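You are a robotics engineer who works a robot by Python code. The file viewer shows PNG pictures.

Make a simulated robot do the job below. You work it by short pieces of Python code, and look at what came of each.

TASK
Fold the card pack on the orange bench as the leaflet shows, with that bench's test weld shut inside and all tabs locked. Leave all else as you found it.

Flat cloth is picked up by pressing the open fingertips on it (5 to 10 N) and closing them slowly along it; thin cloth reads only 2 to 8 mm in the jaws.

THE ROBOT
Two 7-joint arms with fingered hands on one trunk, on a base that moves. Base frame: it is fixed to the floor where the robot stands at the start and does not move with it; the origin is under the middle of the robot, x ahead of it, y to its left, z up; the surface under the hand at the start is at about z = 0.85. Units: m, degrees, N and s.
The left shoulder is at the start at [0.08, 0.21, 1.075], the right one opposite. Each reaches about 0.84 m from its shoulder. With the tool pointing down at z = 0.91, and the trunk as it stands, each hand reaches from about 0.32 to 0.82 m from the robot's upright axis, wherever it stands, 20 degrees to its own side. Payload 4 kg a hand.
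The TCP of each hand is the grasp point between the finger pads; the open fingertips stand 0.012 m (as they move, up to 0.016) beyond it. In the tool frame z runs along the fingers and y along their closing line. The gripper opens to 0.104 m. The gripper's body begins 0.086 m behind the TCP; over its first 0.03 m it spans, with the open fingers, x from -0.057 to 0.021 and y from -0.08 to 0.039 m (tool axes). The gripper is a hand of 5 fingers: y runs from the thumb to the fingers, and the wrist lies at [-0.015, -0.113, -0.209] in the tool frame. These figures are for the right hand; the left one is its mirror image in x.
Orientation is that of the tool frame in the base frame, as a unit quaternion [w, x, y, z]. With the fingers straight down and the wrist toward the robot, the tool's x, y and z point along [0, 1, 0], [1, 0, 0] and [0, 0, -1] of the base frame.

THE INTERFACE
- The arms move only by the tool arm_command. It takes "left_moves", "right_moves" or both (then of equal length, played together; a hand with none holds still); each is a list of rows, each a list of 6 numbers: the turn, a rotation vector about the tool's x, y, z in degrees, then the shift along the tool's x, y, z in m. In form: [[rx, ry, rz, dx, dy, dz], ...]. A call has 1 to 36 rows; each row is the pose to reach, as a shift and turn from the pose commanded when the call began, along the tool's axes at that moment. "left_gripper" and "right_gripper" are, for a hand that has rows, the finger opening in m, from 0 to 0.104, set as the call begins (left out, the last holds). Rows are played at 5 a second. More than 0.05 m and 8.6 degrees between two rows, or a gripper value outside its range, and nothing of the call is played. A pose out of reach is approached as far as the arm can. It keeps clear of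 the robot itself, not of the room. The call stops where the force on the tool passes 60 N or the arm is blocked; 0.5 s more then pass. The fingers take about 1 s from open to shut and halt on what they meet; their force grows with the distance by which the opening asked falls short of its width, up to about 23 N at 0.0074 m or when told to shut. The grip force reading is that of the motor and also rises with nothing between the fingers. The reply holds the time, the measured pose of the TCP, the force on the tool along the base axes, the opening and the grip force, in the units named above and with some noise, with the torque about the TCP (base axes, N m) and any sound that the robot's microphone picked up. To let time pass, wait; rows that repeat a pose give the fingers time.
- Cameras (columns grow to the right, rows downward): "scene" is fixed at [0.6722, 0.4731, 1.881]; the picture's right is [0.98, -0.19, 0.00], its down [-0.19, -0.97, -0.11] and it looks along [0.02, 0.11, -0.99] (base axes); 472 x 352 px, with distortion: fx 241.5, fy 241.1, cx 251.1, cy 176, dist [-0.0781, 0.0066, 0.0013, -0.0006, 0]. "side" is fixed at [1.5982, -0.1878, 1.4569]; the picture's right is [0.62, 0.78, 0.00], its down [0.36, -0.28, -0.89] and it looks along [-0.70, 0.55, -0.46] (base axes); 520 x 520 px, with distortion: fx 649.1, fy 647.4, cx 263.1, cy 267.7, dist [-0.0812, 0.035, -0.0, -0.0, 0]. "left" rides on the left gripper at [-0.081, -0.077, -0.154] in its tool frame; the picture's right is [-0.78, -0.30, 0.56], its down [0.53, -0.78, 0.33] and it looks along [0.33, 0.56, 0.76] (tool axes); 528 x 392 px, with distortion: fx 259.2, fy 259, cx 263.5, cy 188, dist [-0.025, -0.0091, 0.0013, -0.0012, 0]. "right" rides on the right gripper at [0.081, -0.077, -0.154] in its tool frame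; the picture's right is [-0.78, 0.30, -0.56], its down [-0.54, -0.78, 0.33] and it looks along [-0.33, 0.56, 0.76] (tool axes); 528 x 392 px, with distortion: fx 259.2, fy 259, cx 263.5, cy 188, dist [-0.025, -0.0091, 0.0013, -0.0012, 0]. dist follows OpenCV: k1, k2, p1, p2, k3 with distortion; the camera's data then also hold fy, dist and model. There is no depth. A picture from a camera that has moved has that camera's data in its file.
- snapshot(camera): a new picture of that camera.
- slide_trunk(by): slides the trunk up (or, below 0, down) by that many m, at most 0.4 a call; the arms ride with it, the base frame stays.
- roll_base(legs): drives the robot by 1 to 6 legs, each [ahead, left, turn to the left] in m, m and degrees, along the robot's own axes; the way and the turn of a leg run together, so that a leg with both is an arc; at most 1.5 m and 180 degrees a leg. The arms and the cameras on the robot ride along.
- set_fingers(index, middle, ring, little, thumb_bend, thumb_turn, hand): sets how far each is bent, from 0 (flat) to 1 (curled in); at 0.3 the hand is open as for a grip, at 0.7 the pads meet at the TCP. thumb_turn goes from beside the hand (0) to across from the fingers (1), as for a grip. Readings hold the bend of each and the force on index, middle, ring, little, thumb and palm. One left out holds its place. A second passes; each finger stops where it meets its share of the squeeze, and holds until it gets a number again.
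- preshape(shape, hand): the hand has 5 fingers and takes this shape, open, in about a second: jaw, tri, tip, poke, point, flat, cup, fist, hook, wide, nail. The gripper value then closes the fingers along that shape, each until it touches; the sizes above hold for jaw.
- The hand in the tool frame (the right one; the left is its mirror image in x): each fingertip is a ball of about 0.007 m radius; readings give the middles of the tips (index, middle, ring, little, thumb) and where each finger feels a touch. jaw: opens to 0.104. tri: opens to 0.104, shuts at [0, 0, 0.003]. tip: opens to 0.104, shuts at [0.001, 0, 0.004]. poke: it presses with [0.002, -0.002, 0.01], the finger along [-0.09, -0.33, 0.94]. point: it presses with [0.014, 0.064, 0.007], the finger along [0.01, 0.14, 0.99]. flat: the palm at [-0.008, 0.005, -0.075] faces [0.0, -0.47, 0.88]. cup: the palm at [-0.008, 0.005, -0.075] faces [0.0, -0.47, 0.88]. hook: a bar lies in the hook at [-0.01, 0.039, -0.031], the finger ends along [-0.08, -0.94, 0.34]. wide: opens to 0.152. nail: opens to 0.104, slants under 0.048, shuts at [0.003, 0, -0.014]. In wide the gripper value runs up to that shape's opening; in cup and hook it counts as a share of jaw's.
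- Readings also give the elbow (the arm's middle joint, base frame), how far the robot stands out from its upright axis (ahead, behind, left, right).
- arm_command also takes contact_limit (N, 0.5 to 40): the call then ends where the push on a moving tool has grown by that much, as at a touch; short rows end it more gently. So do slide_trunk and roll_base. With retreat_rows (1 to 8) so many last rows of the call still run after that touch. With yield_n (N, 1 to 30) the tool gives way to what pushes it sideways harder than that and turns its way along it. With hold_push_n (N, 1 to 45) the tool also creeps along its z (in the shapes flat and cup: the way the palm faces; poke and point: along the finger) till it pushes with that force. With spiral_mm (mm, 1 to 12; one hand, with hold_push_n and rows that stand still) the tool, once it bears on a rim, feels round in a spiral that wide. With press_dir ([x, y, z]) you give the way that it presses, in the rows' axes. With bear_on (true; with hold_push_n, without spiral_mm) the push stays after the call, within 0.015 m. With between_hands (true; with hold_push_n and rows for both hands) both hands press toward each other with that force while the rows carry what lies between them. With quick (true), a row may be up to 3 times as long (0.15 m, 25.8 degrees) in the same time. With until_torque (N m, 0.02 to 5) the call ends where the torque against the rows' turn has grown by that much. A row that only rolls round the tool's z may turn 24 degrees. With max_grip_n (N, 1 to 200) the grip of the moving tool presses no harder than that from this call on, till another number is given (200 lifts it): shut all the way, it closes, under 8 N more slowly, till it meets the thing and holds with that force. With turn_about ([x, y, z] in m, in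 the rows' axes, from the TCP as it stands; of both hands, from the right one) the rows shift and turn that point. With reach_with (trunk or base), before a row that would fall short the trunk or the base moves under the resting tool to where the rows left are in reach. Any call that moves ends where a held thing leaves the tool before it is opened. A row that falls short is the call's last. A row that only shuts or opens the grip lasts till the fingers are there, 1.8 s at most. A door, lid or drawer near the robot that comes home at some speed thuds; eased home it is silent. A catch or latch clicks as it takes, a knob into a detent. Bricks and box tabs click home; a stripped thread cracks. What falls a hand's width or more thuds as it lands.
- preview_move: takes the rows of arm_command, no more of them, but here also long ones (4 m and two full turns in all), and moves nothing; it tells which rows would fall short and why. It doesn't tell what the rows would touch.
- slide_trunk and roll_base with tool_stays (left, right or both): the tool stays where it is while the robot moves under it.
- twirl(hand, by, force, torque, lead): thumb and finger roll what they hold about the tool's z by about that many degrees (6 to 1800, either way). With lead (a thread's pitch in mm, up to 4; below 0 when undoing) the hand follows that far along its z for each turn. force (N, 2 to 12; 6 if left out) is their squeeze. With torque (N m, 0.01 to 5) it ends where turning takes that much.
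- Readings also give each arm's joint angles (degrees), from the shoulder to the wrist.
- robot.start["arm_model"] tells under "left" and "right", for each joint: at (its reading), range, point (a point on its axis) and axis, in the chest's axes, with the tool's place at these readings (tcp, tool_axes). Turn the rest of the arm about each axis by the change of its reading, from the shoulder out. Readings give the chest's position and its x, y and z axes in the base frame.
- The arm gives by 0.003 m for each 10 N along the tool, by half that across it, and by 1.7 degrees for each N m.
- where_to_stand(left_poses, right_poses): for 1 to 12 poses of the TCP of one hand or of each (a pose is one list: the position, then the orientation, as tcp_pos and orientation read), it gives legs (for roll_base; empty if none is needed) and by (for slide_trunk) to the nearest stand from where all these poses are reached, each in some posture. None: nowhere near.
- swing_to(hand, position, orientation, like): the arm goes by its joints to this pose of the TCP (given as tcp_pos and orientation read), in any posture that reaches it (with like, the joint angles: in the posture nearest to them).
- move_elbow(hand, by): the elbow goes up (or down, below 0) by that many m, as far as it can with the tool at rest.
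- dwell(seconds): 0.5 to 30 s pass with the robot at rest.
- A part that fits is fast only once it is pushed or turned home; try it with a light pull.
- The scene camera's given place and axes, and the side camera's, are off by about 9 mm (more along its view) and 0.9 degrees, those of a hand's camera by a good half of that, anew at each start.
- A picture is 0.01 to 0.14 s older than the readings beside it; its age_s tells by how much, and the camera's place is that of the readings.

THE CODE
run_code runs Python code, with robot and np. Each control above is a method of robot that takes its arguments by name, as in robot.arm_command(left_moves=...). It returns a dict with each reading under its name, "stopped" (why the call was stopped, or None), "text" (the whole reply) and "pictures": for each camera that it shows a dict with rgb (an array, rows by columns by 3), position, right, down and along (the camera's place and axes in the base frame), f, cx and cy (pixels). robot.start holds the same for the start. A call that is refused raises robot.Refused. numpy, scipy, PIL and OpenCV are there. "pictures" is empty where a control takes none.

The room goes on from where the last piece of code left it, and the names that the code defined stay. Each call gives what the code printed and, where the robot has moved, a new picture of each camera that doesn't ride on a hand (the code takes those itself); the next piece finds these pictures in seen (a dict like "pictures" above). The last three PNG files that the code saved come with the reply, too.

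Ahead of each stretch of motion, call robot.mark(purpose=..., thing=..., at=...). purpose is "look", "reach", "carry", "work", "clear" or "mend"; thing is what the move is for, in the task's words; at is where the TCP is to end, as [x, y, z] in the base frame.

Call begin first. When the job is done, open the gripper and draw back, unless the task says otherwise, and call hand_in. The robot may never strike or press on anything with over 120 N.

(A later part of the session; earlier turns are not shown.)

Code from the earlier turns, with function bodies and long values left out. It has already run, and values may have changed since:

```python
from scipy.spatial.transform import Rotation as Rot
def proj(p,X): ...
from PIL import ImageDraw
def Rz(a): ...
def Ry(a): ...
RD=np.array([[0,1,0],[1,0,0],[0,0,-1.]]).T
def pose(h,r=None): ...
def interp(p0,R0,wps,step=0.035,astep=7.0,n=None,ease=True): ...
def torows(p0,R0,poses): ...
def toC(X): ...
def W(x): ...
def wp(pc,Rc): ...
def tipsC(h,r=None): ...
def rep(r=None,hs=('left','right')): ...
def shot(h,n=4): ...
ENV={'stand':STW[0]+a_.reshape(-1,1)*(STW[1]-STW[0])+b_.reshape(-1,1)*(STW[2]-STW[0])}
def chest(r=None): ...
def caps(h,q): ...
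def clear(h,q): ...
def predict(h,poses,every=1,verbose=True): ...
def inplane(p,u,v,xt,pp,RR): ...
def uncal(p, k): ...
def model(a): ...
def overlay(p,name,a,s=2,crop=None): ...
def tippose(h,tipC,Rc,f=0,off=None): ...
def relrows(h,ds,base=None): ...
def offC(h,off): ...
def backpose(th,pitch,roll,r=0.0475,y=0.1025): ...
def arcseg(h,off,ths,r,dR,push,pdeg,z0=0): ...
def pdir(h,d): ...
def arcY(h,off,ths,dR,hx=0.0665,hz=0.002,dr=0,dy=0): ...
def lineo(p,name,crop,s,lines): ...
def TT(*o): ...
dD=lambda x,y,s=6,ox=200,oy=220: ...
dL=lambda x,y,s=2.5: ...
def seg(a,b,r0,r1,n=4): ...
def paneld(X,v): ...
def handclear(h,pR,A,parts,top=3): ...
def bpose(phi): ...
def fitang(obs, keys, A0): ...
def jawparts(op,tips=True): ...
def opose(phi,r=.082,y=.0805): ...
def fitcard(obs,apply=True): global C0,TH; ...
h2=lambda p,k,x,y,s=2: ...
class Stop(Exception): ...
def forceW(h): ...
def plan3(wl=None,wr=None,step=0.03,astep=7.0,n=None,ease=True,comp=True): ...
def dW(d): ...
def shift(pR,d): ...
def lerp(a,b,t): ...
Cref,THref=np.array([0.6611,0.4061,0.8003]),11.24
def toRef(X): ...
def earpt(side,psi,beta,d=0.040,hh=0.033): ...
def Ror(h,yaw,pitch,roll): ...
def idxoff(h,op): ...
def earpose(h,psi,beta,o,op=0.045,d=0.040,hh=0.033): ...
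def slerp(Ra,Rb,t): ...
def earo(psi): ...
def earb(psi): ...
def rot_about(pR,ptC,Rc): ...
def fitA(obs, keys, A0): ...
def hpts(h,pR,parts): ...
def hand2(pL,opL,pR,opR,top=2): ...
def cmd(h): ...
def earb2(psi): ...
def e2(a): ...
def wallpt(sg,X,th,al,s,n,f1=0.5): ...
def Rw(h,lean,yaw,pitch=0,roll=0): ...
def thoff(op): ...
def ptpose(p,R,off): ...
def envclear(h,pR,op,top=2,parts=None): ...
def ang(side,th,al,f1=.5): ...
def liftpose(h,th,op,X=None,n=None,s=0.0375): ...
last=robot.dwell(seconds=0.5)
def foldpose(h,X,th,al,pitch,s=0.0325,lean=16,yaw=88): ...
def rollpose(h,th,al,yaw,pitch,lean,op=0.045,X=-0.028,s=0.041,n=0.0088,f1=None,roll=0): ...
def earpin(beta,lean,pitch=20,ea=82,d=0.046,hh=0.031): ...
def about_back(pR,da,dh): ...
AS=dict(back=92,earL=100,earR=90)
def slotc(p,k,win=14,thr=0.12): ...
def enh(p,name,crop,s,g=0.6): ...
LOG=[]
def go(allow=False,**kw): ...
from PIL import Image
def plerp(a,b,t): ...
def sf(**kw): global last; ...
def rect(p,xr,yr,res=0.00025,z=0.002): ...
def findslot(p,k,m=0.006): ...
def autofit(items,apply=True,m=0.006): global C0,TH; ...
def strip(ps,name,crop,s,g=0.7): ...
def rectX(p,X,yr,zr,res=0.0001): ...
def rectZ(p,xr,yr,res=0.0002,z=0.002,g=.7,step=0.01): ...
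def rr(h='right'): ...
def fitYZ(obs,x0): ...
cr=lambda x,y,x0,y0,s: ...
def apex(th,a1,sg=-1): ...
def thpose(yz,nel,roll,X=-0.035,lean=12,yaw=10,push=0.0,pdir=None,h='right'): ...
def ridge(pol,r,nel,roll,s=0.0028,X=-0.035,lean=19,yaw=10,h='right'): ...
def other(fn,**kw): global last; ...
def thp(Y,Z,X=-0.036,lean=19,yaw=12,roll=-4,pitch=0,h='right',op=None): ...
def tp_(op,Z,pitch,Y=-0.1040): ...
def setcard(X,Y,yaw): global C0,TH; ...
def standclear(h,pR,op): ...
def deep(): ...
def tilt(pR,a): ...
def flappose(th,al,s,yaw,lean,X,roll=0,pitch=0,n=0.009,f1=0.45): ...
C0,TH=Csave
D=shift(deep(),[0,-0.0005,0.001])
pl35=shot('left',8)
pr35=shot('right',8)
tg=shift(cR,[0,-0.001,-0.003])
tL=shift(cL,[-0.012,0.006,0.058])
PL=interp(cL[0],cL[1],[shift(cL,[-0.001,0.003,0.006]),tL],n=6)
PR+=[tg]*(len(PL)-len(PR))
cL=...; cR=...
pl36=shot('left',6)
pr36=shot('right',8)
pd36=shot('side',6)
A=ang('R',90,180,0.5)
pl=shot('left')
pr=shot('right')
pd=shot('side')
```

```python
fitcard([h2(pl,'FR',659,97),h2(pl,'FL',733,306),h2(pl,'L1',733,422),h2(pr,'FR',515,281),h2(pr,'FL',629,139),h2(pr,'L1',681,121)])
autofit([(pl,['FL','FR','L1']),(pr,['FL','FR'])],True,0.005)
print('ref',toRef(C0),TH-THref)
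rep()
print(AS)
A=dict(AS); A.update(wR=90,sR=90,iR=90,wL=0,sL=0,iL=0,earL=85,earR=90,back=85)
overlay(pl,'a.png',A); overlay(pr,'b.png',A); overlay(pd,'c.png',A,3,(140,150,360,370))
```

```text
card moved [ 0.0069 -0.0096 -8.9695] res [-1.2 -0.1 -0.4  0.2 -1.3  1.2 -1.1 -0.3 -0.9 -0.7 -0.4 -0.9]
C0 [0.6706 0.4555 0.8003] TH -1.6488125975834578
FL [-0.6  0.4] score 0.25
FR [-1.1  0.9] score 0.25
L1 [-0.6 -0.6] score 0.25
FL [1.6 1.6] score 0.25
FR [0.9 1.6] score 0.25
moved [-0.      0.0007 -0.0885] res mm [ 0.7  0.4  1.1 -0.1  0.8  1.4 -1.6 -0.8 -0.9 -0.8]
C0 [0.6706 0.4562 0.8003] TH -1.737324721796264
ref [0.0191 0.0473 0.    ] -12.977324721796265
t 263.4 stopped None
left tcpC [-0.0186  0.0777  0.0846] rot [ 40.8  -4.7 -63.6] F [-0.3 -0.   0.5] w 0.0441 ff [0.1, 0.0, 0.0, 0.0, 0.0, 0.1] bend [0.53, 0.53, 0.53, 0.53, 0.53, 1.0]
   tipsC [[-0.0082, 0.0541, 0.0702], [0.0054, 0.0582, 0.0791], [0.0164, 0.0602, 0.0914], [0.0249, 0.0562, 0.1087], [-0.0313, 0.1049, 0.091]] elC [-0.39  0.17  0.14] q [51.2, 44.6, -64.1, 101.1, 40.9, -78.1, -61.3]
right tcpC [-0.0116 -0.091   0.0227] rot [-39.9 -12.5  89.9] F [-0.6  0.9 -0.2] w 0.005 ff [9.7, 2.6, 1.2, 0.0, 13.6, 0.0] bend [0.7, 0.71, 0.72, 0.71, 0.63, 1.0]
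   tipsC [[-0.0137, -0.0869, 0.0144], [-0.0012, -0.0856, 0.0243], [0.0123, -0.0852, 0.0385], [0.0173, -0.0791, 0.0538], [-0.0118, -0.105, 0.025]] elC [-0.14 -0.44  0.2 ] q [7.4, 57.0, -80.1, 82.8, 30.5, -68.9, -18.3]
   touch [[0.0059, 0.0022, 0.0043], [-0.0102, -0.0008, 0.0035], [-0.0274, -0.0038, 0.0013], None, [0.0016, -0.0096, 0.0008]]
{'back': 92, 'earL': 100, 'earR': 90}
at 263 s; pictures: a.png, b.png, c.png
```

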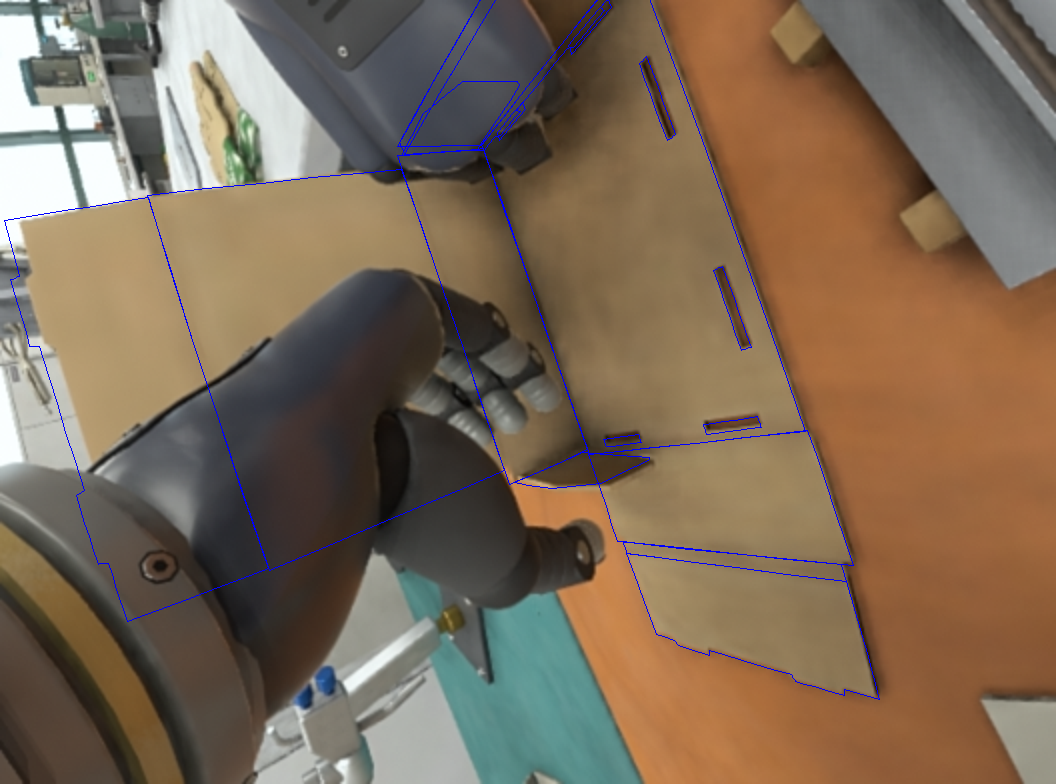

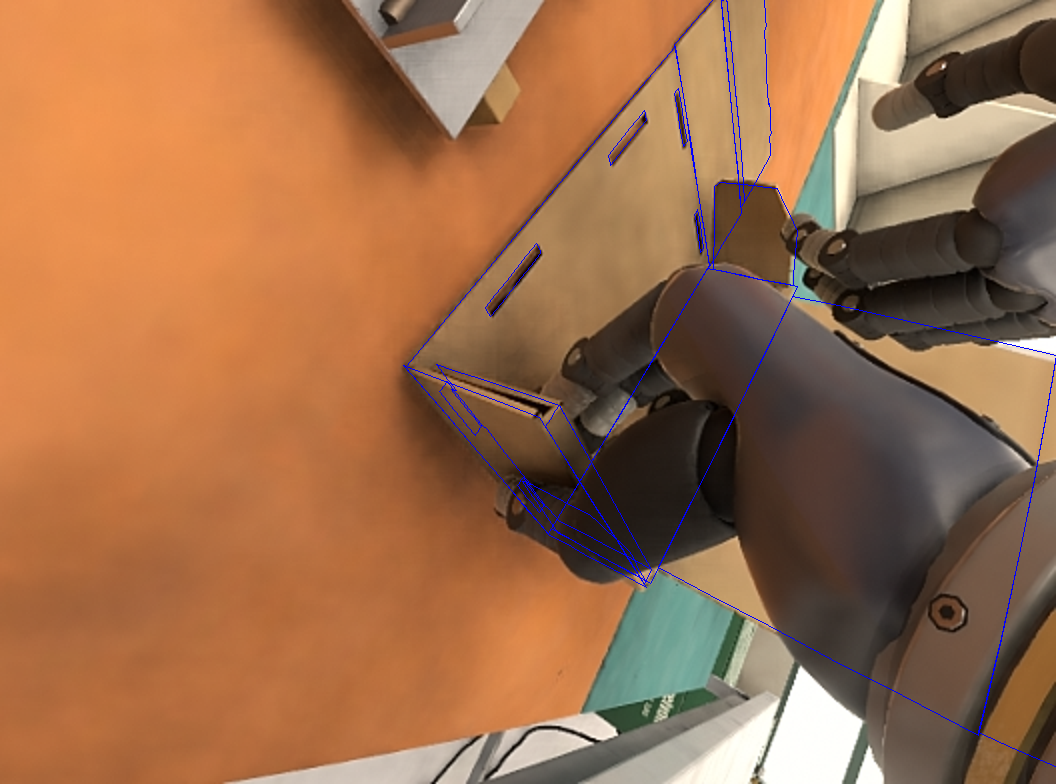

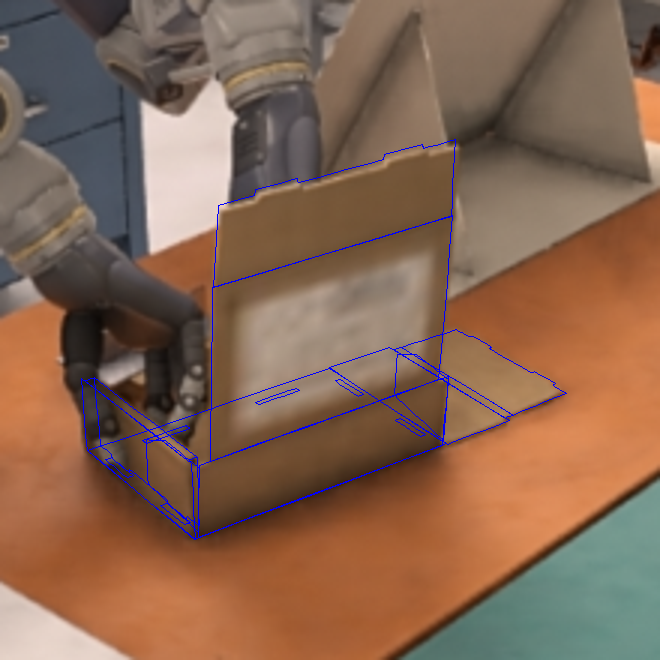

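```python
def cardrel(pR): return (toC(pR[0]),Rz(-TH)@pR[1])
def fromrel(r): return (W(r[0]),Rz(TH)@r[1])
relR=cardrel(cR); relRm=cardrel(pose('right'))
print(relR[0],relRm[0])
sv=(np.array(C0),TH)
OPL=0.072
for tgt in [(0.016,-0.005,5),(0.016,-0.005,0),(0.02,-0.012,0),(0.02,-0.015,-4)]:
    setcard(*tgt)
    pR1=fromrel(relR); pR2=tilt(pR1,14)
    print('---',tgt)
    predict('right',interp(*cR,[pR1,pR2]),every=100)
    predict('right',interp(*cR,[pR1]),every=100)
    print(envclear('right',pR1,0.008),envclear('right',pR2,0.008))
    L=[(0,0,.036,5,30,-.057,-14),(20,0,.037,7,30,-.055,-14),(45,0,.038,13,29,-.053,-10),(70,0,.038,16,28,-.051,-4),(91,0,.037,20,27,-.050,0),(91,45,.033,22,25,-.048),(91,90,.029,24,22,-.046),(91,120,.026,24,20,-.045)]
    P=[flappose(*l) for l in L]
    P0=shift(P[0],[-0.03,0,0.02])
    path=interp(*cL,[P0]); n0=len(path)
    qs=predict('left',path+P,verbose=False)
    for q,p in zip(qs[n0-1:],[P0]+P): print(q.round(0),clear('left',q),standclear('left',p,OPL))
C0,TH=sv
```

```text
[-0.0103 -0.0911  0.0226] [-0.0116 -0.091   0.0227]
--- (0.016, -0.005, 5)
5 [-0.003 -0.091  0.041] err 0.000 0.0 [ 14.  65. -75.  70.  67. -70. -58.] [(np.float64(0.015), 'fore', 'helmet'), (np.float64(0.053), 'elbow', 'helmet')]
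3 [-0.01  -0.091  0.023] err 0.000 0.0 [ 22.  59. -83.  83.  49. -59. -50.] [(np.float64(0.046), 'fore', 'helmet'), (np.float64(0.074), 'cam', 'white')]
[(0.005, 'idx_tip', 'bench'), (0.014, 'mid_tip', 'bench')] [(0.024, 'idx_tip', 'bench'), (0.029, 'mid_tip', 'bench')]
[ 76. -28. -52. 116.   4. -33. -44.] [(np.float64(0.062), 'hand', 'stand'), (np.float64(0.072), 'wrist', 'stand')] (0.072, 'wrist')
[ 84. -24. -60. 108.   2. -30. -40.] [(np.float64(0.064), 'wrist', 'stand'), (np.float64(0.067), 'hand', 'stand')] (0.069, 'wrist')
[ 89. -23. -68. 113.  -2. -38. -38.] [(np.float64(0.066), 'hand', 'stand'), (np.float64(0.066), 'wrist', 'stand')] (0.069, 'wrist')
[ 81.   0. -75. 117.  -2. -52. -14.] [(np.float64(0.073), 'hand', 'stand'), (np.float64(0.074), 'wrist', 'stand')] (0.076, 'wrist')
[ 68.  14. -71. 119.   4. -60.  -1.] [(np.float64(0.091), 'wrist', 'stand'), (np.float64(0.093), 'hand', 'stand')] (0.095, 'wrist')
[ 60.  19. -69. 118.   8. -62.   3.] [(np.float64(0.112), 'wrist', 'stand'), (np.float64(0.117), 'hand', 'stand')] (0.118, 'wrist')
[ 53.  23. -68. 115.   5. -64.   9.] [(np.float64(0.136), 'wrist', 'stand'), (np.float64(0.139), 'elbow', 'stand')] (0.141, 'wrist')
[ 50.  24. -69. 111.   6. -63.   9.] [(np.float64(0.133), 'elbow', 'stand'), (np.float64(0.134), 'fore', 'stand')] (0.148, 'wrist')
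[ 50.  23. -69. 109.   7. -62.   9.] [(np.float64(0.129), 'fore', 'stand'), (np.float64(0.134), 'elbow', 'stand')] (0.144, 'wrist')
--- (0.016, -0.005, 0)
4 [-0.003 -0.091  0.041] err 0.000 0.0 [ 15.  64. -74.  73.  62. -70. -51.] [(np.float64(0.023), 'fore', 'helmet'), (np.float64(0.055), 'elbow', 'helmet')]
1 [-0.01  -0.091  0.023] err 0.000 0.0 [ 21.  58. -83.  85.  43. -61. -42.] [(np.float64(0.057), 'fore', 'helmet'), (np.float64(0.083), 'cam', 'white')]
[(0.005, 'idx_tip', 'bench'), (0.014, 'mid_tip', 'bench')] [(0.024, 'idx_tip', 'bench'), (0.029, 'mid_tip', 'bench')]
[ 77. -20. -53. 113.  12. -37. -45.] [(np.float64(0.052), 'hand', 'stand'), (np.float64(0.052), 'wrist', 'stand')] (0.055, 'wrist')
[ 83. -14. -63. 105.   8. -33. -38.] [(np.float64(0.051), 'wrist', 'stand'), (np.float64(0.056), 'hand', 'stand')] (0.056, 'wrist')
[ 87.  -9. -71. 110.   3. -41. -30.] [(np.float64(0.051), 'wrist', 'stand'), (np.float64(0.055), 'hand', 'stand')] (0.057, 'wrist')
[ 75.   8. -70. 114.   7. -52. -15.] [(np.float64(0.058), 'wrist', 'stand'), (np.float64(0.062), 'hand', 'stand')] (0.063, 'wrist')
[ 66.  17. -67. 116.  14. -58.  -7.] [(np.float64(0.076), 'wrist', 'stand'), (np.float64(0.08), 'hand', 'stand')] (0.082, 'wrist')
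[ 61.  22. -66. 116.  17. -60.  -4.] [(np.float64(0.098), 'wrist', 'stand'), (np.float64(0.103), 'hand', 'stand')] (0.103, 'wrist')
[ 54.  24. -66. 114.  14. -61.   1.] [(np.float64(0.122), 'wrist', 'stand'), (np.float64(0.128), 'hand', 'stand')] (0.126, 'wrist')
[ 51.  25. -67. 110.  14. -61.   1.] [(np.float64(0.124), 'fore', 'stand'), (np.float64(0.13), 'wrist', 'stand')] (0.132, 'wrist')
[ 51.  24. -67. 108.  15. -60.   1.] [(np.float64(0.119), 'fore', 'stand'), (np.float64(0.127), 'wrist', 'stand')] (0.127, 'wrist')
--- (0.02, -0.012, 0)
4 [-0.003 -0.091  0.041] err 0.000 0.0 [ 15.  64. -74.  72.  63. -70. -52.] [(np.float64(0.018), 'fore', 'helmet'), (np.float64(0.056), 'elbow', 'helmet')]
1 [-0.01  -0.091  0.023] err 0.000 0.0 [ 22.  58. -83.  85.  44. -60. -43.] [(np.float64(0.052), 'fore', 'helmet'), (np.float64(0.078), 'cam', 'white')]
[(0.005, 'idx_tip', 'bench'), (0.014, 'mid_tip', 'bench')] [(0.024, 'idx_tip', 'bench'), (0.029, 'mid_tip', 'bench')]
[ 76. -19. -54. 113.   8. -36. -42.] [(np.float64(0.058), 'wrist', 'stand'), (np.float64(0.059), 'hand', 'stand')] (0.062, 'wrist')
[ 83. -13. -65. 105.   4. -33. -33.] [(np.float64(0.058), 'wrist', 'stand'), (np.float64(0.063), 'hand', 'stand')] (0.064, 'wrist')
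[ 87.  -8. -74. 109.   0. -40. -26.] [(np.float64(0.058), 'wrist', 'stand'), (np.float64(0.063), 'hand', 'stand')] (0.065, 'wrist')
[ 73.  10. -71. 114.   5. -52. -11.] [(np.float64(0.064), 'wrist', 'stand'), (np.float64(0.068), 'hand', 'stand')] (0.07, 'wrist')
[ 65.  19. -68. 116.  12. -58.  -4.] [(np.float64(0.082), 'wrist', 'stand'), (np.float64(0.086), 'hand', 'stand')] (0.088, 'wrist')
[ 59.  23. -67. 115.  16. -60.  -1.] [(np.float64(0.104), 'wrist', 'stand'), (np.float64(0.109), 'hand', 'stand')] (0.109, 'wrist')
[ 52.  25. -67. 113.  13. -61.   3.] [(np.float64(0.128), 'fore', 'stand'), (np.float64(0.128), 'wrist', 'stand')] (0.132, 'wrist')
[ 49.  26. -67. 109.  14. -61.   4.] [(np.float64(0.122), 'fore', 'stand'), (np.float64(0.127), 'elbow', 'stand')] (0.138, 'wrist')
[ 50.  26. -68. 107.  15. -60.   3.] [(np.float64(0.118), 'fore', 'stand'), (np.float64(0.127), 'elbow', 'stand')] (0.133, 'wrist')
--- (0.02, -0.015, -4)
4 [-0.003 -0.091  0.041] err 0.000 0.0 [ 16.  63. -74.  75.  60. -71. -47.] [(np.float64(0.023), 'fore', 'helmet'), (np.float64(0.059), 'elbow', 'helmet')]
1 [-0.01  -0.091  0.023] err 0.000 0.0 [ 22.  57. -83.  87.  40. -62. -37.] [(np.float64(0.06), 'fore', 'helmet'), (np.float64(0.084), 'cam', 'white')]
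[(0.005, 'idx_tip', 'bench'), (0.014, 'mid_tip', 'bench')] [(0.024, 'idx_tip', 'bench'), (0.029, 'mid_tip', 'bench')]
[ 75. -13. -55. 111.  14. -39. -42.] [(np.float64(0.047), 'wrist', 'stand'), (np.float64(0.052), 'hand', 'stand')] (0.054, 'wrist')
[ 75.  -4. -62. 103.   8. -34. -28.] [(np.float64(0.051), 'wrist', 'stand'), (np.float64(0.058), 'hand', 'stand')] (0.056, 'wrist')
[ 72.   2. -63. 107.   5. -41. -21.] [(np.float64(0.051), 'wrist', 'stand'), (np.float64(0.056), 'hand', 'stand')] (0.056, 'wrist')
[ 67.  12. -63. 111.  12. -51. -17.] [(np.float64(0.056), 'wrist', 'stand'), (np.float64(0.061), 'hand', 'stand')] (0.061, 'wrist')
[ 61.  20. -62. 113.  19. -57. -11.] [(np.float64(0.073), 'wrist', 'stand'), (np.float64(0.079), 'hand', 'stand')] (0.079, 'wrist')
[ 56.  23. -62. 113.  23. -59.  -8.] [(np.float64(0.095), 'wrist', 'stand'), (np.float64(0.101), 'hand', 'stand')] (0.098, 'wrist')
[ 51.  25. -62. 111.  19. -60.  -4.] [(np.float64(0.119), 'wrist', 'stand'), (np.float64(0.121), 'fore', 'stand')] (0.122, 'wrist')
[ 48.  26. -63. 108.  19. -60.  -4.] [(np.float64(0.118), 'fore', 'stand'), (np.float64(0.126), 'elbow', 'stand')] (0.127, 'wrist')
[ 48.  25. -64. 105.  20. -59.  -4.] [(np.float64(0.113), 'fore', 'stand'), (np.float64(0.122), 'wrist', 'stand')] (0.122, 'wrist')
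at 263 s; pictures: none, as the robot has not moved
```

```python
sv=(np.array(C0),TH)
L=[(0,0,.036,5,30,-.057,-14),(20,0,.037,7,30,-.055,-14),(45,0,.038,13,29,-.053,-10),(70,0,.038,16,28,-.051,-4),(91,0,.037,20,27,-.050,0),(91,45,.033,22,25,-.048),(91,90,.029,24,22,-.046),(91,120,.026,24,20,-.045)]
for tgt in [(0.016,0.012,0),(0.016,0.008,-3),(0.016,0.018,2),(0.012,0.012,0)]:
    setcard(*tgt)
    pR1=fromrel(relR); pR2=tilt(pR1,13)
    print('---',tgt)
    predict('right',interp(*cR,[pR1,pR2]),every=100)
    P=[flappose(*l) for l in L]
    P0=shift(P[0],[-0.03,0,0.02])
    path=interp(*cL,[P0]); n0=len(path)
    qs=predict('left',path+P,verbose=False)
    for q,p in list(zip(qs[n0-1:],[P0]+P))[:4]: print(q.round(0),clear('left',q),standclear('left',p,OPL))
    print('path',[clear('left',q)[0][0] for q in qs[:n0]])
    print('thumb',toRef(P0[0]+P0[1]@thoff(OPL)).round(3),'flap corner',toRef(W([-.06,.212,0])).round(3))
C0,TH=sv
print(ENV.keys())
```

```text
--- (0.016, 0.012, 0)
4 [-0.003 -0.091  0.039] err 0.000 0.0 [ 12.  64. -74.  72.  60. -69. -49.] [(np.float64(0.031), 'fore', 'helmet'), (np.float64(0.051), 'elbow', 'helmet')]
[ 79. -18. -52. 113.  16. -39. -48.] [(np.float64(0.035), 'hand', 'stand'), (np.float64(0.036), 'wrist', 'stand')] (0.038, 'wrist')
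[ 83. -11. -61. 105.  11. -34. -39.] [(np.float64(0.034), 'wrist', 'stand'), (np.float64(0.039), 'hand', 'stand')] (0.039, 'wrist')
[ 83.  -6. -67. 110.   7. -41. -30.] [(np.float64(0.034), 'wrist', 'stand'), (np.float64(0.038), 'hand', 'stand')] (0.041, 'wrist')
[ 75.   8. -67. 114.  12. -52. -19.] [(np.float64(0.041), 'wrist', 'stand'), (np.float64(0.045), 'hand', 'stand')] (0.046, 'wrist')
path [np.float64(0.067), np.float64(0.063), np.float64(0.058), np.float64(0.054), np.float64(0.05), np.float64(0.046), np.float64(0.043), np.float64(0.041), np.float64(0.038), np.float64(0.037), np.float64(0.036), np.float64(0.036), np.float64(0.035)]
thumb [-0.071  0.207  0.012] flap corner [-0.044  0.224  0.   ]
--- (0.016, 0.008, -3)
4 [-0.003 -0.091  0.039] err 0.000 0.0 [ 13.  63. -74.  74.  58. -70. -45.] [(np.float64(0.034), 'fore', 'helmet'), (np.float64(0.053), 'elbow', 'helmet')]
[ 78. -14. -53. 111.  19. -40. -48.] [(np.float64(0.029), 'wrist', 'stand'), (np.float64(0.031), 'hand', 'stand')] (0.033, 'wrist')
[ 78.  -6. -60. 103.  14. -35. -36.] [(np.float64(0.031), 'wrist', 'stand'), (np.float64(0.037), 'hand', 'stand')] (0.036, 'wrist')
[ 76.   0. -62. 108.  10. -41. -28.] [(np.float64(0.03), 'wrist', 'stand'), (np.float64(0.035), 'hand', 'stand')] (0.036, 'wrist')
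[ 71.  11. -62. 112.  16. -52. -22.] [(np.float64(0.036), 'wrist', 'stand'), (np.float64(0.041), 'hand', 'stand')] (0.043, 'wrist')
path [np.float64(0.067), np.float64(0.062), np.float64(0.056), np.float64(0.051), np.float64(0.047), np.float64(0.043), np.float64(0.04), np.float64(0.037), np.float64(0.034), np.float64(0.032), np.float64(0.03), np.float64(0.029), np.float64(0.029)]
thumb [-0.061  0.207  0.012] flap corner [-0.033  0.223  0.   ]
--- (0.016, 0.018, 2)
4 [-0.003 -0.091  0.039] err 0.000 0.0 [ 11.  64. -74.  70.  62. -69. -52.] [(np.float64(0.03), 'fore', 'helmet'), (np.float64(0.049), 'elbow', 'helmet')]
[ 79. -20. -51. 114.  14. -38. -48.] [(np.float64(0.033), 'hand', 'stand'), (np.float64(0.038), 'wrist', 'stand')] (0.039, 'wrist')
[ 85. -15. -61. 106.  11. -34. -41.] [(np.float64(0.033), 'wrist', 'stand'), (np.float64(0.038), 'hand', 'stand')] (0.039, 'wrist')
[ 88. -10. -68. 111.   6. -41. -34.] [(np.float64(0.033), 'wrist', 'stand'), (np.float64(0.037), 'hand', 'stand')] (0.039, 'wrist')
[ 78.   6. -69. 115.   9. -52. -19.] [(np.float64(0.041), 'wrist', 'stand'), (np.float64(0.043), 'hand', 'stand')] (0.045, 'wrist')
path [np.float64(0.068), np.float64(0.063), np.float64(0.058), np.float64(0.054), np.float64(0.051), np.float64(0.047), np.float64(0.044), np.float64(0.041), np.float64(0.04), np.float64(0.039), np.float64(0.038), np.float64(0.035), np.float64(0.033)]
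thumb [-0.078  0.21   0.012] flap corner [-0.051  0.228  0.   ]
--- (0.012, 0.012, 0)
4 [-0.003 -0.091  0.039] err 0.000 0.0 [ 13.  64. -75.  73.  60. -70. -48.] [(np.float64(0.033), 'fore', 'helmet'), (np.float64(0.052), 'elbow', 'helmet')]
[ 79. -19. -51. 113.  17. -39. -50.] [(np.float64(0.034), 'hand', 'stand'), (np.float64(0.037), 'wrist', 'stand')] (0.038, 'wrist')
[ 84. -13. -60. 106.  13. -34. -42.] [(np.float64(0.033), 'wrist', 'stand'), (np.float64(0.038), 'hand', 'stand')] (0.039, 'wrist')
[ 85.  -8. -67. 110.   8. -41. -33.] [(np.float64(0.034), 'wrist', 'stand'), (np.float64(0.038), 'hand', 'stand')] (0.04, 'wrist')
[ 77.   7. -67. 115.  12. -52. -21.] [(np.float64(0.042), 'wrist', 'stand'), (np.float64(0.045), 'hand', 'stand')] (0.046, 'wrist')
path [np.float64(0.068), np.float64(0.063), np.float64(0.058), np.float64(0.054), np.float64(0.05), np.float64(0.047), np.float64(0.044), np.float64(0.041), np.float64(0.039), np.float64(0.038), np.float64(0.037), np.float64(0.036), np.float64(0.034)]
thumb [-0.075  0.207  0.012] flap corner [-0.048  0.224  0.   ]
dict_keys(['stand', 'helmet', 'white'])
at 263 s; pictures: none, as the robot has not moved
```

```python
import collections
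cnt=collections.Counter()
for l in LOG:
    for s in l['text'].split('\n'):
        if not s.startswith(('left_','right_','time','trunk travel','robot x','stands out','chest ','left joints','right joints')): cnt[s[:140]]+=1
for k,v in cnt.items(): print(v,k)
print(len(LOG)); print(LOG[-1].keys())
print(LOG[-1]['text'])
```

```text
1 stopped in row 2 (right hand): the held thing left the tool; the commanded pose is now the measured one
1 stopped in row 5 (right hand): the force on the tool changed by as much as was asked; the commanded pose now lies on the row's line, as far 
43
dict_keys(['stopped', 'text', 'time', 'left_tcp_pos', 'left_orientation', 'left_ft_force', 'left_torque', 'left_grip_width', 'left_grasp_force', 'left_shape', 'left_bend', 'left_finger forces', 'left_fingertips', 'left_joint angles', 'left_elbow', 'right_tcp_pos', 'right_orientation', 'right_ft_force', 'right_torque', 'right_grip_width', 'right_grasp_force', 'right_shape', 'right_bend', 'right_finger forces', 'right_fingertips', 'right_touch', 'right_joint angles', 'right_elbow', "left joints allow a turn about the tool's z of", "right joints allow a turn about the tool's z of", 'trunk travel left (down, up)', 'robot x, y, heading', 'stands out', 'chest position', 'chest axes'])
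time: 263.4
left_tcp_pos: [0.6544, 0.5344, 0.8849]
left_orientation: [-0.203, 0.926, 0.18, 0.264]
left_ft_force: [-0.3, 0.0, 0.5]
left_torque: [-0.01, -0.01, -0.03]
left_grip_width: 0.0441
left_grasp_force: 0.1
left_shape: jaw
left_bend: [0.53, 0.53, 0.53, 0.53, 0.53, 1.0]
left_finger forces: [0.1, 0.0, 0.0, 0.0, 0.0, 0.1]
left_fingertips: [[-0.0058, 0.0287, 0.004], [0.011, 0.0291, 0.0045], [0.0271, 0.0291, 0.0003], [0.0425, 0.0315, -0.0117], [0.0004, -0.0305, 0.0031]]
left_joint angles: [51.2, 44.6, -64.1, 101.1, 40.9, -78.1, -61.3]
left_elbow: [0.284, 0.6343, 0.9442]
right_tcp_pos: [0.6563, 0.3656, 0.823]
right_orientation: [0.282, -0.015, 0.947, -0.153]
right_ft_force: [-0.6, 0.9, -0.2]
right_torque: [0.08, 0.05, 0.07]
right_grip_width: 0.005
right_grasp_force: 16.9
right_shape: jaw
right_bend: [0.7, 0.71, 0.72, 0.71, 0.63, 1.0]
right_finger forces: [9.7, 2.6, 1.2, 0.0, 13.6, 0.0]
right_fingertips: [[0.0056, 0.0063, 0.0044], [-0.0103, 0.0049, 0.003], [-0.0291, 0.0015, -0.001], [-0.0423, 0.0029, -0.012], [0.0009, -0.0141, 0.0018]]
right_touch: [[0.0059, 0.0022, 0.0043], [-0.0102, -0.0008, 0.0035], [-0.0274, -0.0038, 0.0013], -, [0.0016, -0.0096, 0.0008]]
right_joint angles: [7.4, 57.0, -80.1, 82.8, 30.5, -68.9, -18.3]
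right_elbow: [0.5131, 0.0205, 0.9972]
left joints allow a turn about the tool's z of: [160.0, -120.0]
right joints allow a turn about the tool's z of: [170.0, -90.0]
trunk travel left (down, up): [-0.54, 0.3]
robot x, y, heading: [0.1507, 0.2276, 9.2]
stands out: [0.595, 0.27, 0.455, 0.325]
chest position: [0.1526, 0.2279, 1.1652]
chest axes: [[0.9873, 0.1586, -0.0028], [-0.1586, 0.9873, -0.0008], [0.0026, 0.0013, 1.0]]
at 263 s; pictures: none, as the robot has not moved
```

```python
sv=(np.array(C0),TH)
C0=np.array([0.655,0.458,0.8003]);TH=7.32
for l in LOG[-32:]:
    t=tipsC('right',l); p,R=pose('right',l)
    print(l['time'],'idx',(t[0]*1000).round(1),'th',(t[4]*1000).round(1),'w',l['right_grip_width'],'F',(np.array(l['right_ft_force'])@Rz(TH)).round(0),'ff',np.round(l['right_finger forces'],0),'rot',np.degrees(Rot.from_matrix(Rz(-TH)@R@RD.T).as_rotvec()).round(0))
C0,TH=sv
```

```text
205.8 idx [   4.  -102.4   16.5] th [  11.6 -123.4   20.6] w 0.0078 F [-2. -2.  8.] ff [2. 0. 0. 7. 4. 0.] rot [-31. -33.  93.]
207.3 idx [   3.2 -103.9   14. ] th [   9.5 -125.    19.1] w 0.0079 F [-1. -2.  3.] ff [2. 0. 0. 0. 3. 0.] rot [-33. -35.  93.]
208.2 idx [   3.8 -101.3   16.1] th [  10.3 -123.3   20.7] w 0.0085 F [-0. -0.  5.] ff [0. 0. 0. 7. 7. 0.] rot [-33. -35.  93.]
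209.5 idx [   2.6 -104.4   15.3] th [   9.4 -124.    21.1] w 0.0067 F [-1. -1.  3.] ff [3. 0. 0. 4. 5. 0.] rot [-32. -34.  93.]
211.4 idx [   2.  -106.    12.1] th [  11.4 -123.5   18.7] w 0.0068 F [-5.  4. 16.] ff [ 8.  0.  0. 11.  7.  0.] rot [-33. -35.  93.]
212.7 idx [  1.9 -96.3  10.8] th [  11.6 -124.8   16.7] w 0.0155 F [ 0.  4. 16.] ff [12.  0.  0.  7.  6.  0.] rot [-33. -36.  93.]
214.0 idx [  2.9 -97.1  10.1] th [  12.4 -131.1   16.1] w 0.022 F [ 1.  5. 16.] ff [16.  0.  0.  0.  0.  0.] rot [-32. -36.  92.]
215.1 idx [  3.5 -95.9  20.4] th [  14.  -132.5   26.4] w 0.0224 F [ 1. -0. -1.] ff [0. 0. 0. 0. 0. 0.] rot [-30. -33.  92.]
216.4 idx [  4.7 -96.8  19.9] th [  11.1 -122.3   26.3] w 0.0115 F [ 0. -0. -0.] ff [0. 0. 0. 0. 0. 0.] rot [-30. -33.  92.]
217.3 idx [  5.2 -97.7  19.8] th [  12.7 -125.2   25.6] w 0.0137 F [-0.  0.  0.] ff [0. 0. 0. 0. 0. 0.] rot [-30. -33.  92.]
219.2 idx [  -0.7 -100.3   11. ] th [   6.5 -129.4   16.3] w 0.0149 F [ 2. -2. 15.] ff [11.  0.  0.  8.  0.  0.] rot [-30. -35.  91.]
221.7 idx [ -3.8 -98.1  77.2] th [   4.6 -122.9   88.7] w 0.0153 F [-0.  1.  0.] ff [0. 0. 0. 0. 0. 0.] rot [-24.   5.  94.]
223.5 idx [   1.9 -108.2   69.2] th [   6.4 -110.7   75.3] w 0.0 F [1. 1. 1.] ff [0. 0. 0. 0. 0. 0.] rot [-26.  12.  93.]
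227.5 idx [  50.5 -149.5   76.9] th [  -5.3 -172.1   51.7] w 0.0487 F [-1.  0. -0.] ff [0. 0. 0. 0. 0. 0.] rot [ 19. -20.  19.]
230.0 idx [  46.2 -111.    78.5] th [ -10.2 -132.1   60.1] w 0.049 F [ 1. -1.  2.] ff [0. 0. 0. 0. 2. 0.] rot [ -4. -19.  16.]
231.7 idx [  48.8 -130.    63. ] th [  -9.3 -154.1   44.4] w 0.0507 F [-1. -1.  2.] ff [1. 0. 0. 0. 1. 0.] rot [ -4. -19.  16.]
233.4 idx [  49.  -129.7   60.5] th [  -6.4 -153.    40.5] w 0.0501 F [-5. -7. 21.] ff [19.  0.  0.  0.  4.  0.] rot [ -4. -21.  16.]
234.9 idx [  48.5 -129.9   61.9] th [  -8.1 -154.2   38.2] w 0.0504 F [ -5. -13.  31.] ff [26.  0.  0.  0.  7.  0.] rot [ -3. -22.  15.]
236.1 idx [  51.3 -125.8   61.3] th [  -7.5 -150.2   38.1] w 0.0507 F [ -2. -13.  35.] ff [32.  0.  0.  0.  9.  0.] rot [ -3. -23.  15.]
239.1 idx [  50.2 -123.2   59.3] th [  -7.5 -150.3   36.7] w 0.05 F [-5. -7. 30.] ff [28.  0.  0.  0.  4.  0.] rot [ -3. -22.  16.]
241.4 idx [ 45.6 -96.3  72.4] th [ -11.1 -125.9   53.4] w 0.0513 F [ 1. -2. -0.] ff [0. 0. 0. 0. 2. 0.] rot [ -4. -19.  19.]
242.5 idx [  48.1 -100.2   72.6] th [ -11.3 -122.9   52.5] w 0.051 F [-1. -5.  3.] ff [0. 0. 0. 0. 5. 0.] rot [ -3. -19.  12.]
244.4 idx [ 47.8 -99.2  65.7] th [ -10.7 -121.1   45. ] w 0.0506 F [-5. -6. 19.] ff [13.  0.  0.  0.  9.  0.] rot [ -3. -20.  13.]
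245.8 idx [ 48.  -99.5  65.2] th [ -10.4 -119.8   44.7] w 0.0506 F [-5. -6. 17.] ff [12.  0.  0.  0.  8.  0.] rot [ -3. -20.  13.]
247.8 idx [ 47.7 -96.6  62.5] th [ -10.2 -118.3   42.1] w 0.0501 F [ 1. -7. 29.] ff [17.  0.  0.  0. 15.  0.] rot [ -3. -21.  13.]
250.2 idx [ 47.7 -98.2  61.4] th [ -13.1 -120.3   41. ] w 0.053 F [ 0. -6. 33.] ff [36.  0.  0.  0. 13.  0.] rot [ -2. -18.  14.]
254.2 idx [ -6.5 -54.7  34.5] th [  -1.4 -118.5   44.7] w 0.0509 F [-0. -0. -0.] ff [0. 0. 0. 0. 1. 0.] rot [-15.  -3.  89.]
255.2 idx [-15.2 -49.4  43.8] th [  -7.5 -114.9   50.7] w 0.05 F [-1. -1. -0.] ff [1. 0. 0. 0. 2. 0.] rot [-11.  -5.  91.]
256.9 idx [-13.4 -80.6  30.8] th [ -10.2 -102.7   37.1] w 0.0224 F [-1. -1. 13.] ff [ 9.  3.  0.  0. 12.  0.] rot [-14.  -2.  91.]
258.4 idx [-12.9 -83.3  30.7] th [  -7.5 -100.5   35.4] w 0.0146 F [-1. -1.  6.] ff [ 8.  4.  2.  0. 14.  0.] rot [-14.  -2.  91.]
261.8 idx [-12.1 -77.7  16.5] th [ -13.9 -105.8   31.4] w 0.0257 F [-0.  0.  1.] ff [0. 0. 0. 0. 2. 0.] rot [-40.  -9.  81.]
263.4 idx [-11.9 -87.5  14.4] th [ -12.9 -105.7   25. ] w 0.005 F [-0.  1. -0.] ff [10.  3.  1.  0. 14.  0.] rot [-40.  -9.  81.]
at 263 s; pictures: none, as the robot has not moved
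```

```python
sv=(np.array(C0),TH)
r0=toRef(C0); y0=TH-THref
tgt=(0.016,0.011,0)
A0=dict(back=85,earL=85,earR=90,wR=90,sR=80,iR=100)
setcard(*tgt)
P=[flappose(*l) for l in L]
P0=shift(P[0],[-0.028,0,0.004])
Wm=plerp(cL,P0,0.45); Wm=(np.array([Wm[0][0],Wm[0][1],0.8003+0.092]),Wm[1]); Wm=shift(Wm,[-0.02,0,0])
pathL=interp(*cL,[Wm,P0],n=14)
print('P0 tcp',toC(P0[0]),'Wm',toC(Wm[0]))
sm=lambda t:(lambda u:u*u*(3-2*u))(min(1,max(0,t)))
pathR=[];cards=[]
for i in range(14):
    u=sm((i+1)/9); a=13*sm((i+1-7)/7)
    c=(r0[0]+(tgt[0]-r0[0])*u,r0[1]+(tgt[1]-r0[1])*u,y0+(tgt[2]-y0)*u)
    setcard(*c); p=tilt(fromrel(relR),a); pathR.append(p); cards.append((c,a))
    print(i,np.round(c,3),round(a,1),handclear('left',tilt(pathL[i],-a),A0,jawparts(OPL),2),hand2(pathL[i],OPL,p,0.008,1),'tips',[toRef(pathL[i][0]+pathL[i][1]@o).round(3).tolist() for o in (idxoff('left',OPL),thoff(OPL))])
C0,TH=sv
_=predict('left',pathL,every=2); _=predict('right',pathR,every=2)
```

```text
P0 tcp [-0.0485  0.1906  0.0194] Wm [-0.04    0.1496  0.092 ]
0 [  0.019   0.046 -12.532] 0 [(0.041, 'little_tip', 'lid'), (0.045, 'little_up', 'lid')] [(0.027, 'idx_up', 'little_up')] tips [[0.026, 0.091, 0.069], [0.004, 0.171, 0.095]]
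1 [  0.019   0.043 -11.34 ] 0 [(0.047, 'little_tip', 'lid'), (0.047, 'mid_tip', 'earL')] [(0.037, 'idx_up', 'little_up')] tips [[0.022, 0.096, 0.073], [-0.007, 0.176, 0.093]]
2 [ 0.018  0.038 -9.613] 0 [(0.044, 'mid_tip', 'earL'), (0.045, 'idx_tip', 'earL')] [(0.049, 'idx_up', 'little_up')] tips [[0.019, 0.103, 0.077], [-0.018, 0.181, 0.091]]
3 [ 0.018  0.032 -7.566] 0 [(0.042, 'idx_tip', 'earL'), (0.043, 'mid_tip', 'earL')] [(0.063, 'idx_up', 'little_up')] tips [[0.015, 0.109, 0.081], [-0.029, 0.185, 0.089]]
4 [ 0.017  0.026 -5.412] 0 [(0.041, 'idx_tip', 'earL'), (0.045, 'mid_tip', 'earL')] [(0.078, 'idx_up', 'little_up')] tips [[0.011, 0.117, 0.085], [-0.039, 0.188, 0.087]]
5 [ 0.017  0.02  -3.364] 0 [(0.044, 'idx_tip', 'earL'), (0.051, 'mid_tip', 'earL')] [(0.094, 'idx_up', 'little_up')] tips [[0.006, 0.124, 0.089], [-0.049, 0.192, 0.085]]
6 [ 0.016  0.016 -1.638] 0 [(0.043, 'idx_tip', 'earL'), (0.052, 'mid_tip', 'earL')] [(0.108, 'idx_up', 'little_up')] tips [[0.006, 0.132, 0.086], [-0.055, 0.194, 0.076]]
7 [ 0.016  0.012 -0.445] 0.7 [(0.041, 'idx_tip', 'earL'), (0.051, 'idx_up', 'earL')] [(0.121, 'idx_up', 'little_up')] tips [[0.007, 0.141, 0.078], [-0.058, 0.197, 0.063]]
8 [0.016 0.011 0.   ] 2.6 [(0.037, 'th', 'iL'), (0.042, 'idx_tip', 'earL')] [(0.132, 'idx_up', 'little_up')] tips [[0.008, 0.15, 0.071], [-0.061, 0.199, 0.051]]
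9 [0.016 0.011 0.   ] 5.1 [(0.023, 'th', 'iL'), (0.047, 'idx_tip', 'earL')] [(0.142, 'idx_up', 'little_up')] tips [[0.009, 0.159, 0.063], [-0.064, 0.201, 0.038]]
10 [0.016 0.011 0.   ] 7.9 [(0.014, 'th', 'iL'), (0.036, 'idx_tip', 'sL')] [(0.154, 'idx_up', 'little_up')] tips [[0.009, 0.168, 0.056], [-0.066, 0.203, 0.026]]
11 [0.016 0.011 0.   ] 10.4 [(0.019, 'th', 'iL'), (0.024, 'idx_tip', 'iL')] [(0.16, 'cam', 'palm')] tips [[0.009, 0.178, 0.048], [-0.067, 0.204, 0.014]]
12 [0.016 0.011 0.   ] 12.3 [(0.013, 'idx_tip', 'iL'), (0.018, 'mid_tip', 'iL')] [(0.158, 'cam', 'palm')] tips [[0.008, 0.188, 0.04], [-0.069, 0.205, 0.002]]
13 [0.016 0.011 0.   ] 13 [(0.008, 'idx_tip', 'iL'), (0.012, 'mid_tip', 'iL')] [(0.157, 'cam', 'palm')] tips [[0.008, 0.193, 0.035], [-0.069, 0.206, -0.004]]
1 [-0.031  0.084  0.088] err 0.000 0.0 [ 56.  39. -63. 105.  37. -76. -57.] [(np.float64(0.066), 'wrist', 'stand'), (np.float64(0.074), 'fore', 'stand')]
3 [-0.048  0.092  0.09 ] err 0.000 0.0 [ 62.  30. -63. 111.  32. -73. -52.] [(np.float64(0.059), 'wrist', 'stand'), (np.float64(0.065), 'hand', 'stand')]
5 [-0.065  0.099  0.092] err 0.000 0.0 [ 68.  20. -63. 116.  26. -70. -49.] [(np.float64(0.054), 'wrist', 'stand'), (np.float64(0.059), 'hand', 'stand')]
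7 [-0.072  0.11   0.075] err 0.000 0.0 [ 73.   7. -62. 116.  20. -63. -51.] [(np.float64(0.047), 'wrist', 'stand'), (np.float64(0.051), 'hand', 'stand')]
9 [-0.076  0.12   0.055] err 0.000 0.0 [ 76.  -5. -58. 115.  17. -54. -53.] [(np.float64(0.041), 'wrist', 'stand'), (np.float64(0.044), 'hand', 'stand')]
11 [-0.081  0.131  0.035] err 0.000 0.0 [ 78. -14. -54. 113.  18. -44. -53.] [(np.float64(0.037), 'wrist', 'stand'), (np.float64(0.039), 'hand', 'stand')]
13 [-0.085  0.139  0.019] err 0.000 0.0 [ 79. -19. -51. 110.  18. -36. -52.] [(np.float64(0.035), 'wrist', 'stand'), (np.float64(0.037), 'hand', 'stand')]
1 [-0.007 -0.096  0.023] err 0.000 0.0 [  8.  57. -80.  82.  32. -68. -21.] [(np.float64(0.061), 'elbow', 'helmet'), (np.float64(0.08), 'fore', 'helmet')]
3 [ 0.    -0.107  0.023] err 0.000 0.0 [ 12.  58. -81.  83.  35. -65. -27.] [(np.float64(0.064), 'elbow', 'helmet'), (np.float64(0.077), 'fore', 'helmet')]
5 [ 0.009 -0.118  0.023] err 0.000 0.0 [ 15.  58. -82.  84.  39. -63. -34.] [(np.float64(0.069), 'elbow', 'helmet'), (np.float64(0.069), 'fore', 'helmet')]
7 [ 0.015 -0.126  0.024] err 0.000 0.0 [ 18.  58. -82.  83.  43. -62. -40.] [(np.float64(0.06), 'fore', 'helmet'), (np.float64(0.072), 'elbow', 'helmet')]
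9 [ 0.018 -0.127  0.029] err 0.000 0.0 [ 16.  61. -79.  80.  50. -64. -44.] [(np.float64(0.049), 'fore', 'helmet'), (np.float64(0.063), 'elbow', 'helmet')]
11 [ 0.021 -0.126  0.036] err 0.000 0.0 [ 14.  63. -76.  75.  58. -67. -47.] [(np.float64(0.036), 'fore', 'helmet'), (np.float64(0.054), 'elbow', 'helmet')]
13 [ 0.022 -0.126  0.039] err 0.000 0.0 [ 12.  64. -75.  72.  61. -69. -49.] [(np.float64(0.03), 'fore', 'helmet'), (np.float64(0.051), 'elbow', 'helmet')]
at 263 s; pictures: none, as the robot has not moved
```

```python
sv=(np.array(C0),TH)
setcard(*tgt)
def thL(X,Y,Z,lean,yaw,roll=0,pitch=0,op=None): return ptpose([X,Y,Z],Rw('left',lean,yaw,pitch,roll),thoff(op or OPL))
P0=thL(-0.084,0.195,0.016,30,5,-12)
Wm=plerp(cL,P0,0.45); Wm=(np.array([Wm[0][0],Wm[0][1],0.8003+0.085]),Wm[1]); Wm=shift(Wm,[-0.018,0,0])
pathL=interp(*cL,[Wm,P0],n=14)
for i in range(14):
    c,a=cards[i]; setcard(*c)
    print(i,round(a,1),handclear('left',tilt(pathL[i],-a),A0,jawparts(OPL),2),'tips',[toRef(pathL[i][0]+pathL[i][1]@o).round(3).tolist() for o in (idxoff('left',OPL),thoff(OPL))],envclear('left',pathL[i],OPL,1))
Pin=thL(-0.057,0.195,0.0105,30,5,-12)
print(handclear('left',tilt(Pin,-13),A0,jawparts(OPL),3),envclear('left',Pin,OPL,2))
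C0,TH=sv
_=predict('left',pathL,every=3)
print(np.abs(np.diff(np.array([[0]*6]+torows(*cL,pathL)),axis=0)).max(0))
```

```text
0 0 [(0.04, 'little_tip', 'lid'), (0.044, 'little_up', 'lid')] tips [[0.026, 0.091, 0.069], [0.004, 0.171, 0.094]] [(0.062, 'idx_tip', 'bench')]
1 0 [(0.046, 'mid_tip', 'earL'), (0.047, 'little_tip', 'lid')] tips [[0.023, 0.096, 0.072], [-0.007, 0.176, 0.091]] [(0.064, 'idx_tip', 'bench')]
2 0 [(0.041, 'mid_tip', 'earL'), (0.043, 'idx_tip', 'earL')] tips [[0.02, 0.103, 0.074], [-0.017, 0.181, 0.088]] [(0.067, 'idx_tip', 'bench')]
3 0 [(0.038, 'idx_tip', 'earL'), (0.038, 'mid_tip', 'earL')] tips [[0.016, 0.109, 0.077], [-0.027, 0.185, 0.085]] [(0.07, 'idx_tip', 'bench')]
4 0 [(0.036, 'idx_tip', 'earL'), (0.039, 'mid_tip', 'earL')] tips [[0.012, 0.117, 0.08], [-0.037, 0.188, 0.081]] [(0.073, 'idx_tip', 'bench')]
5 0 [(0.038, 'idx_tip', 'earL'), (0.044, 'mid_tip', 'earL')] tips [[0.008, 0.124, 0.083], [-0.047, 0.192, 0.078]] [(0.07, 'th', 'bench')]
6 0 [(0.039, 'idx_tip', 'earL'), (0.048, 'mid_tip', 'earL')] tips [[0.008, 0.132, 0.081], [-0.052, 0.194, 0.071]] [(0.063, 'th', 'bench')]
7 0.7 [(0.04, 'idx_tip', 'earL'), (0.05, 'idx_up', 'earL')] tips [[0.009, 0.141, 0.078], [-0.056, 0.197, 0.062]] [(0.054, 'th', 'bench')]
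8 2.6 [(0.039, 'th', 'iL'), (0.043, 'idx_tip', 'earL')] tips [[0.01, 0.15, 0.074], [-0.059, 0.199, 0.053]] [(0.045, 'th', 'bench')]
9 5.1 [(0.027, 'th', 'iL'), (0.048, 'idx_tip', 'earL')] tips [[0.01, 0.159, 0.071], [-0.062, 0.201, 0.045]] [(0.037, 'th', 'bench')]
10 7.9 [(0.018, 'th', 'iL'), (0.047, 'idx_tip', 'sL')] tips [[0.01, 0.168, 0.067], [-0.064, 0.203, 0.036]] [(0.028, 'th', 'bench')]
11 10.4 [(0.015, 'th', 'iL'), (0.039, 'idx_tip', 'iL')] tips [[0.01, 0.178, 0.062], [-0.066, 0.204, 0.028]] [(0.02, 'th', 'bench')]
12 12.3 [(0.019, 'th', 'iL'), (0.032, 'idx_tip', 'iL')] tips [[0.009, 0.188, 0.058], [-0.067, 0.205, 0.02]] [(0.012, 'th', 'bench')]
13 13 [(0.022, 'th', 'iL'), (0.028, 'idx_tip', 'iL')] tips [[0.009, 0.193, 0.056], [-0.068, 0.206, 0.016]] [(0.008, 'th', 'bench')]
[(0.002, 'th', 'iL'), (0.029, 'idx_tip', 'iL'), (0.033, 'mid_tip', 'iL')] [(0.003, 'th', 'bench'), (0.043, 'idx_tip', 'bench')]
2 [-0.038  0.088  0.086] err 0.000 0.0 [ 59.  35. -63. 107.  35. -74. -55.] [(np.float64(0.06), 'wrist', 'stand'), (np.float64(0.069), 'hand', 'stand')]
5 [-0.062  0.1    0.085] err 0.000 0.0 [ 68.  20. -63. 114.  27. -69. -50.] [(np.float64(0.05), 'wrist', 'stand'), (np.float64(0.055), 'hand', 'stand')]
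8 [-0.072  0.115  0.068] err 0.000 0.0 [ 75.   3. -60. 116.  20. -59. -50.] [(np.float64(0.04), 'wrist', 'stand'), (np.float64(0.044), 'hand', 'stand')]
11 [-0.08   0.131  0.049] err 0.000 0.0 [ 78. -11. -55. 114.  18. -47. -49.] [(np.float64(0.034), 'wrist', 'stand'), (np.float64(0.035), 'hand', 'stand')]
13 [-0.084  0.139  0.04 ] err 0.000 0.0 [ 80. -16. -53. 113.  18. -41. -47.] [(np.float64(0.031), 'hand', 'stand'), (np.float64(0.032), 'wrist', 'stand')]
[0.4385 0.7576 6.1435 0.0055 0.0071 0.0064]
at 263 s; pictures: none, as the robot has not moved
```

```python
robot.mark(purpose='work',thing='card pack: slide and tip it so the left thumb can get under the left side wall',at=[float(v) for v in pathR[-1][0]])
go(left_moves=torows(*cL,pathL),right_moves=torows(*cR,pathR),left_gripper=OPL)
cL=pathL[-1]; cR=pathR[-1]
setcard(*tgt)
rep()
pl=shot('left'); pr=shot('right'); pd=shot('side')
def modelT(A,a):
    return {k:(v-[0.0665,0,0])@Ry(a).T+[0.0665,0,0] for k,v in model(A).items()}
def overlayM(p,name,M,s=2,crop=None,g=0.75):
    crop=crop or (0,0,p['rgb'].shape[1],p['rgb'].shape[0])
    a=p['rgb'][crop[1]:crop[3],crop[0]:crop[2]].astype(float); lo,hi=np.percentile(a,0.3),np.percentile(a,99.5)
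    im=Image.fromarray((np.clip((a-lo)/(hi-lo),0,1)**g*255).astype(np.uint8));im=im.resize((int(im.width*s),int(im.height*s)),Image.BICUBIC);d=ImageDraw.Draw(im)
    for k,v in M.items():
        for i in range(len(v)):
            X=np.array([W(v[i]+(v[(i+1)%len(v)]-v[i])*t) for t in np.linspace(0,1,6)])
            c=(X-p['position'])@p['along']/np.linalg.norm(X-p['position'],axis=1)
            uv=(proj(p,X)-crop[:2]+.5)*s
            for j in range(5):
                if c[j]>.55 and c[j+1]>.55: d.line([tuple(uv[j]),tuple(uv[j+1])],fill=(0,0,255))
    im.save(name)
M=modelT(A0,13)
overlayM(pl,'a.png',M); overlayM(pr,'b.png',M); overlayM(pd,'c.png',M,3,(100,150,360,370))
```

```text
t 266.7 stopped None
left tcpC [-0.0463  0.1915  0.04  ] rot [ 13.1 -29.3  -1.6] F [-0.4  1.1 -0.6] w 0.0725 ff [0.1, 0.0, 0.1, 0.1, 0.0, 0.1] bend [0.42, 0.43, 0.42, 0.44, 0.42, 0.99]
   tipsC [[-0.0063, 0.182, 0.0556], [-0.0074, 0.1994, 0.0598], [-0.0094, 0.2149, 0.0666], [-0.0157, 0.2259, 0.0805], [-0.0826, 0.1956, 0.0162]] elC [-0.5   0.02  0.08] q [82.8, -17.8, -54.9, 113.5, 18.0, -41.8, -49.1]
right tcpC [-0.0045 -0.0911  0.0379] rot [-29.6  -2.9  93.7] F [-0.7  0.7 -0.1] w 0.005 ff [9.9, 5.6, 0.9, 0.0, 15.8, 0.0] bend [0.7, 0.71, 0.72, 0.72, 0.63, 1.0]
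   tipsC [[-0.005, -0.0873, 0.0336], [0.0064, -0.087, 0.0384], [0.0199, -0.0869, 0.0474], [0.0301, -0.08, 0.0616], [-0.0038, -0.1051, 0.0415]] elC [-0.23 -0.39  0.23] q [13.6, 64.0, -75.6, 73.7, 61.2, -68.5, -48.6]
   touch [[0.0016, 0.0011, 0.0037], [-0.0096, -0.0018, 0.0033], [-0.0267, -0.0061, 0.0], None, [-0.0012, -0.0102, 0.0008]]
at 267 s; pictures: scene, side, a.png, b.png, c.png
```

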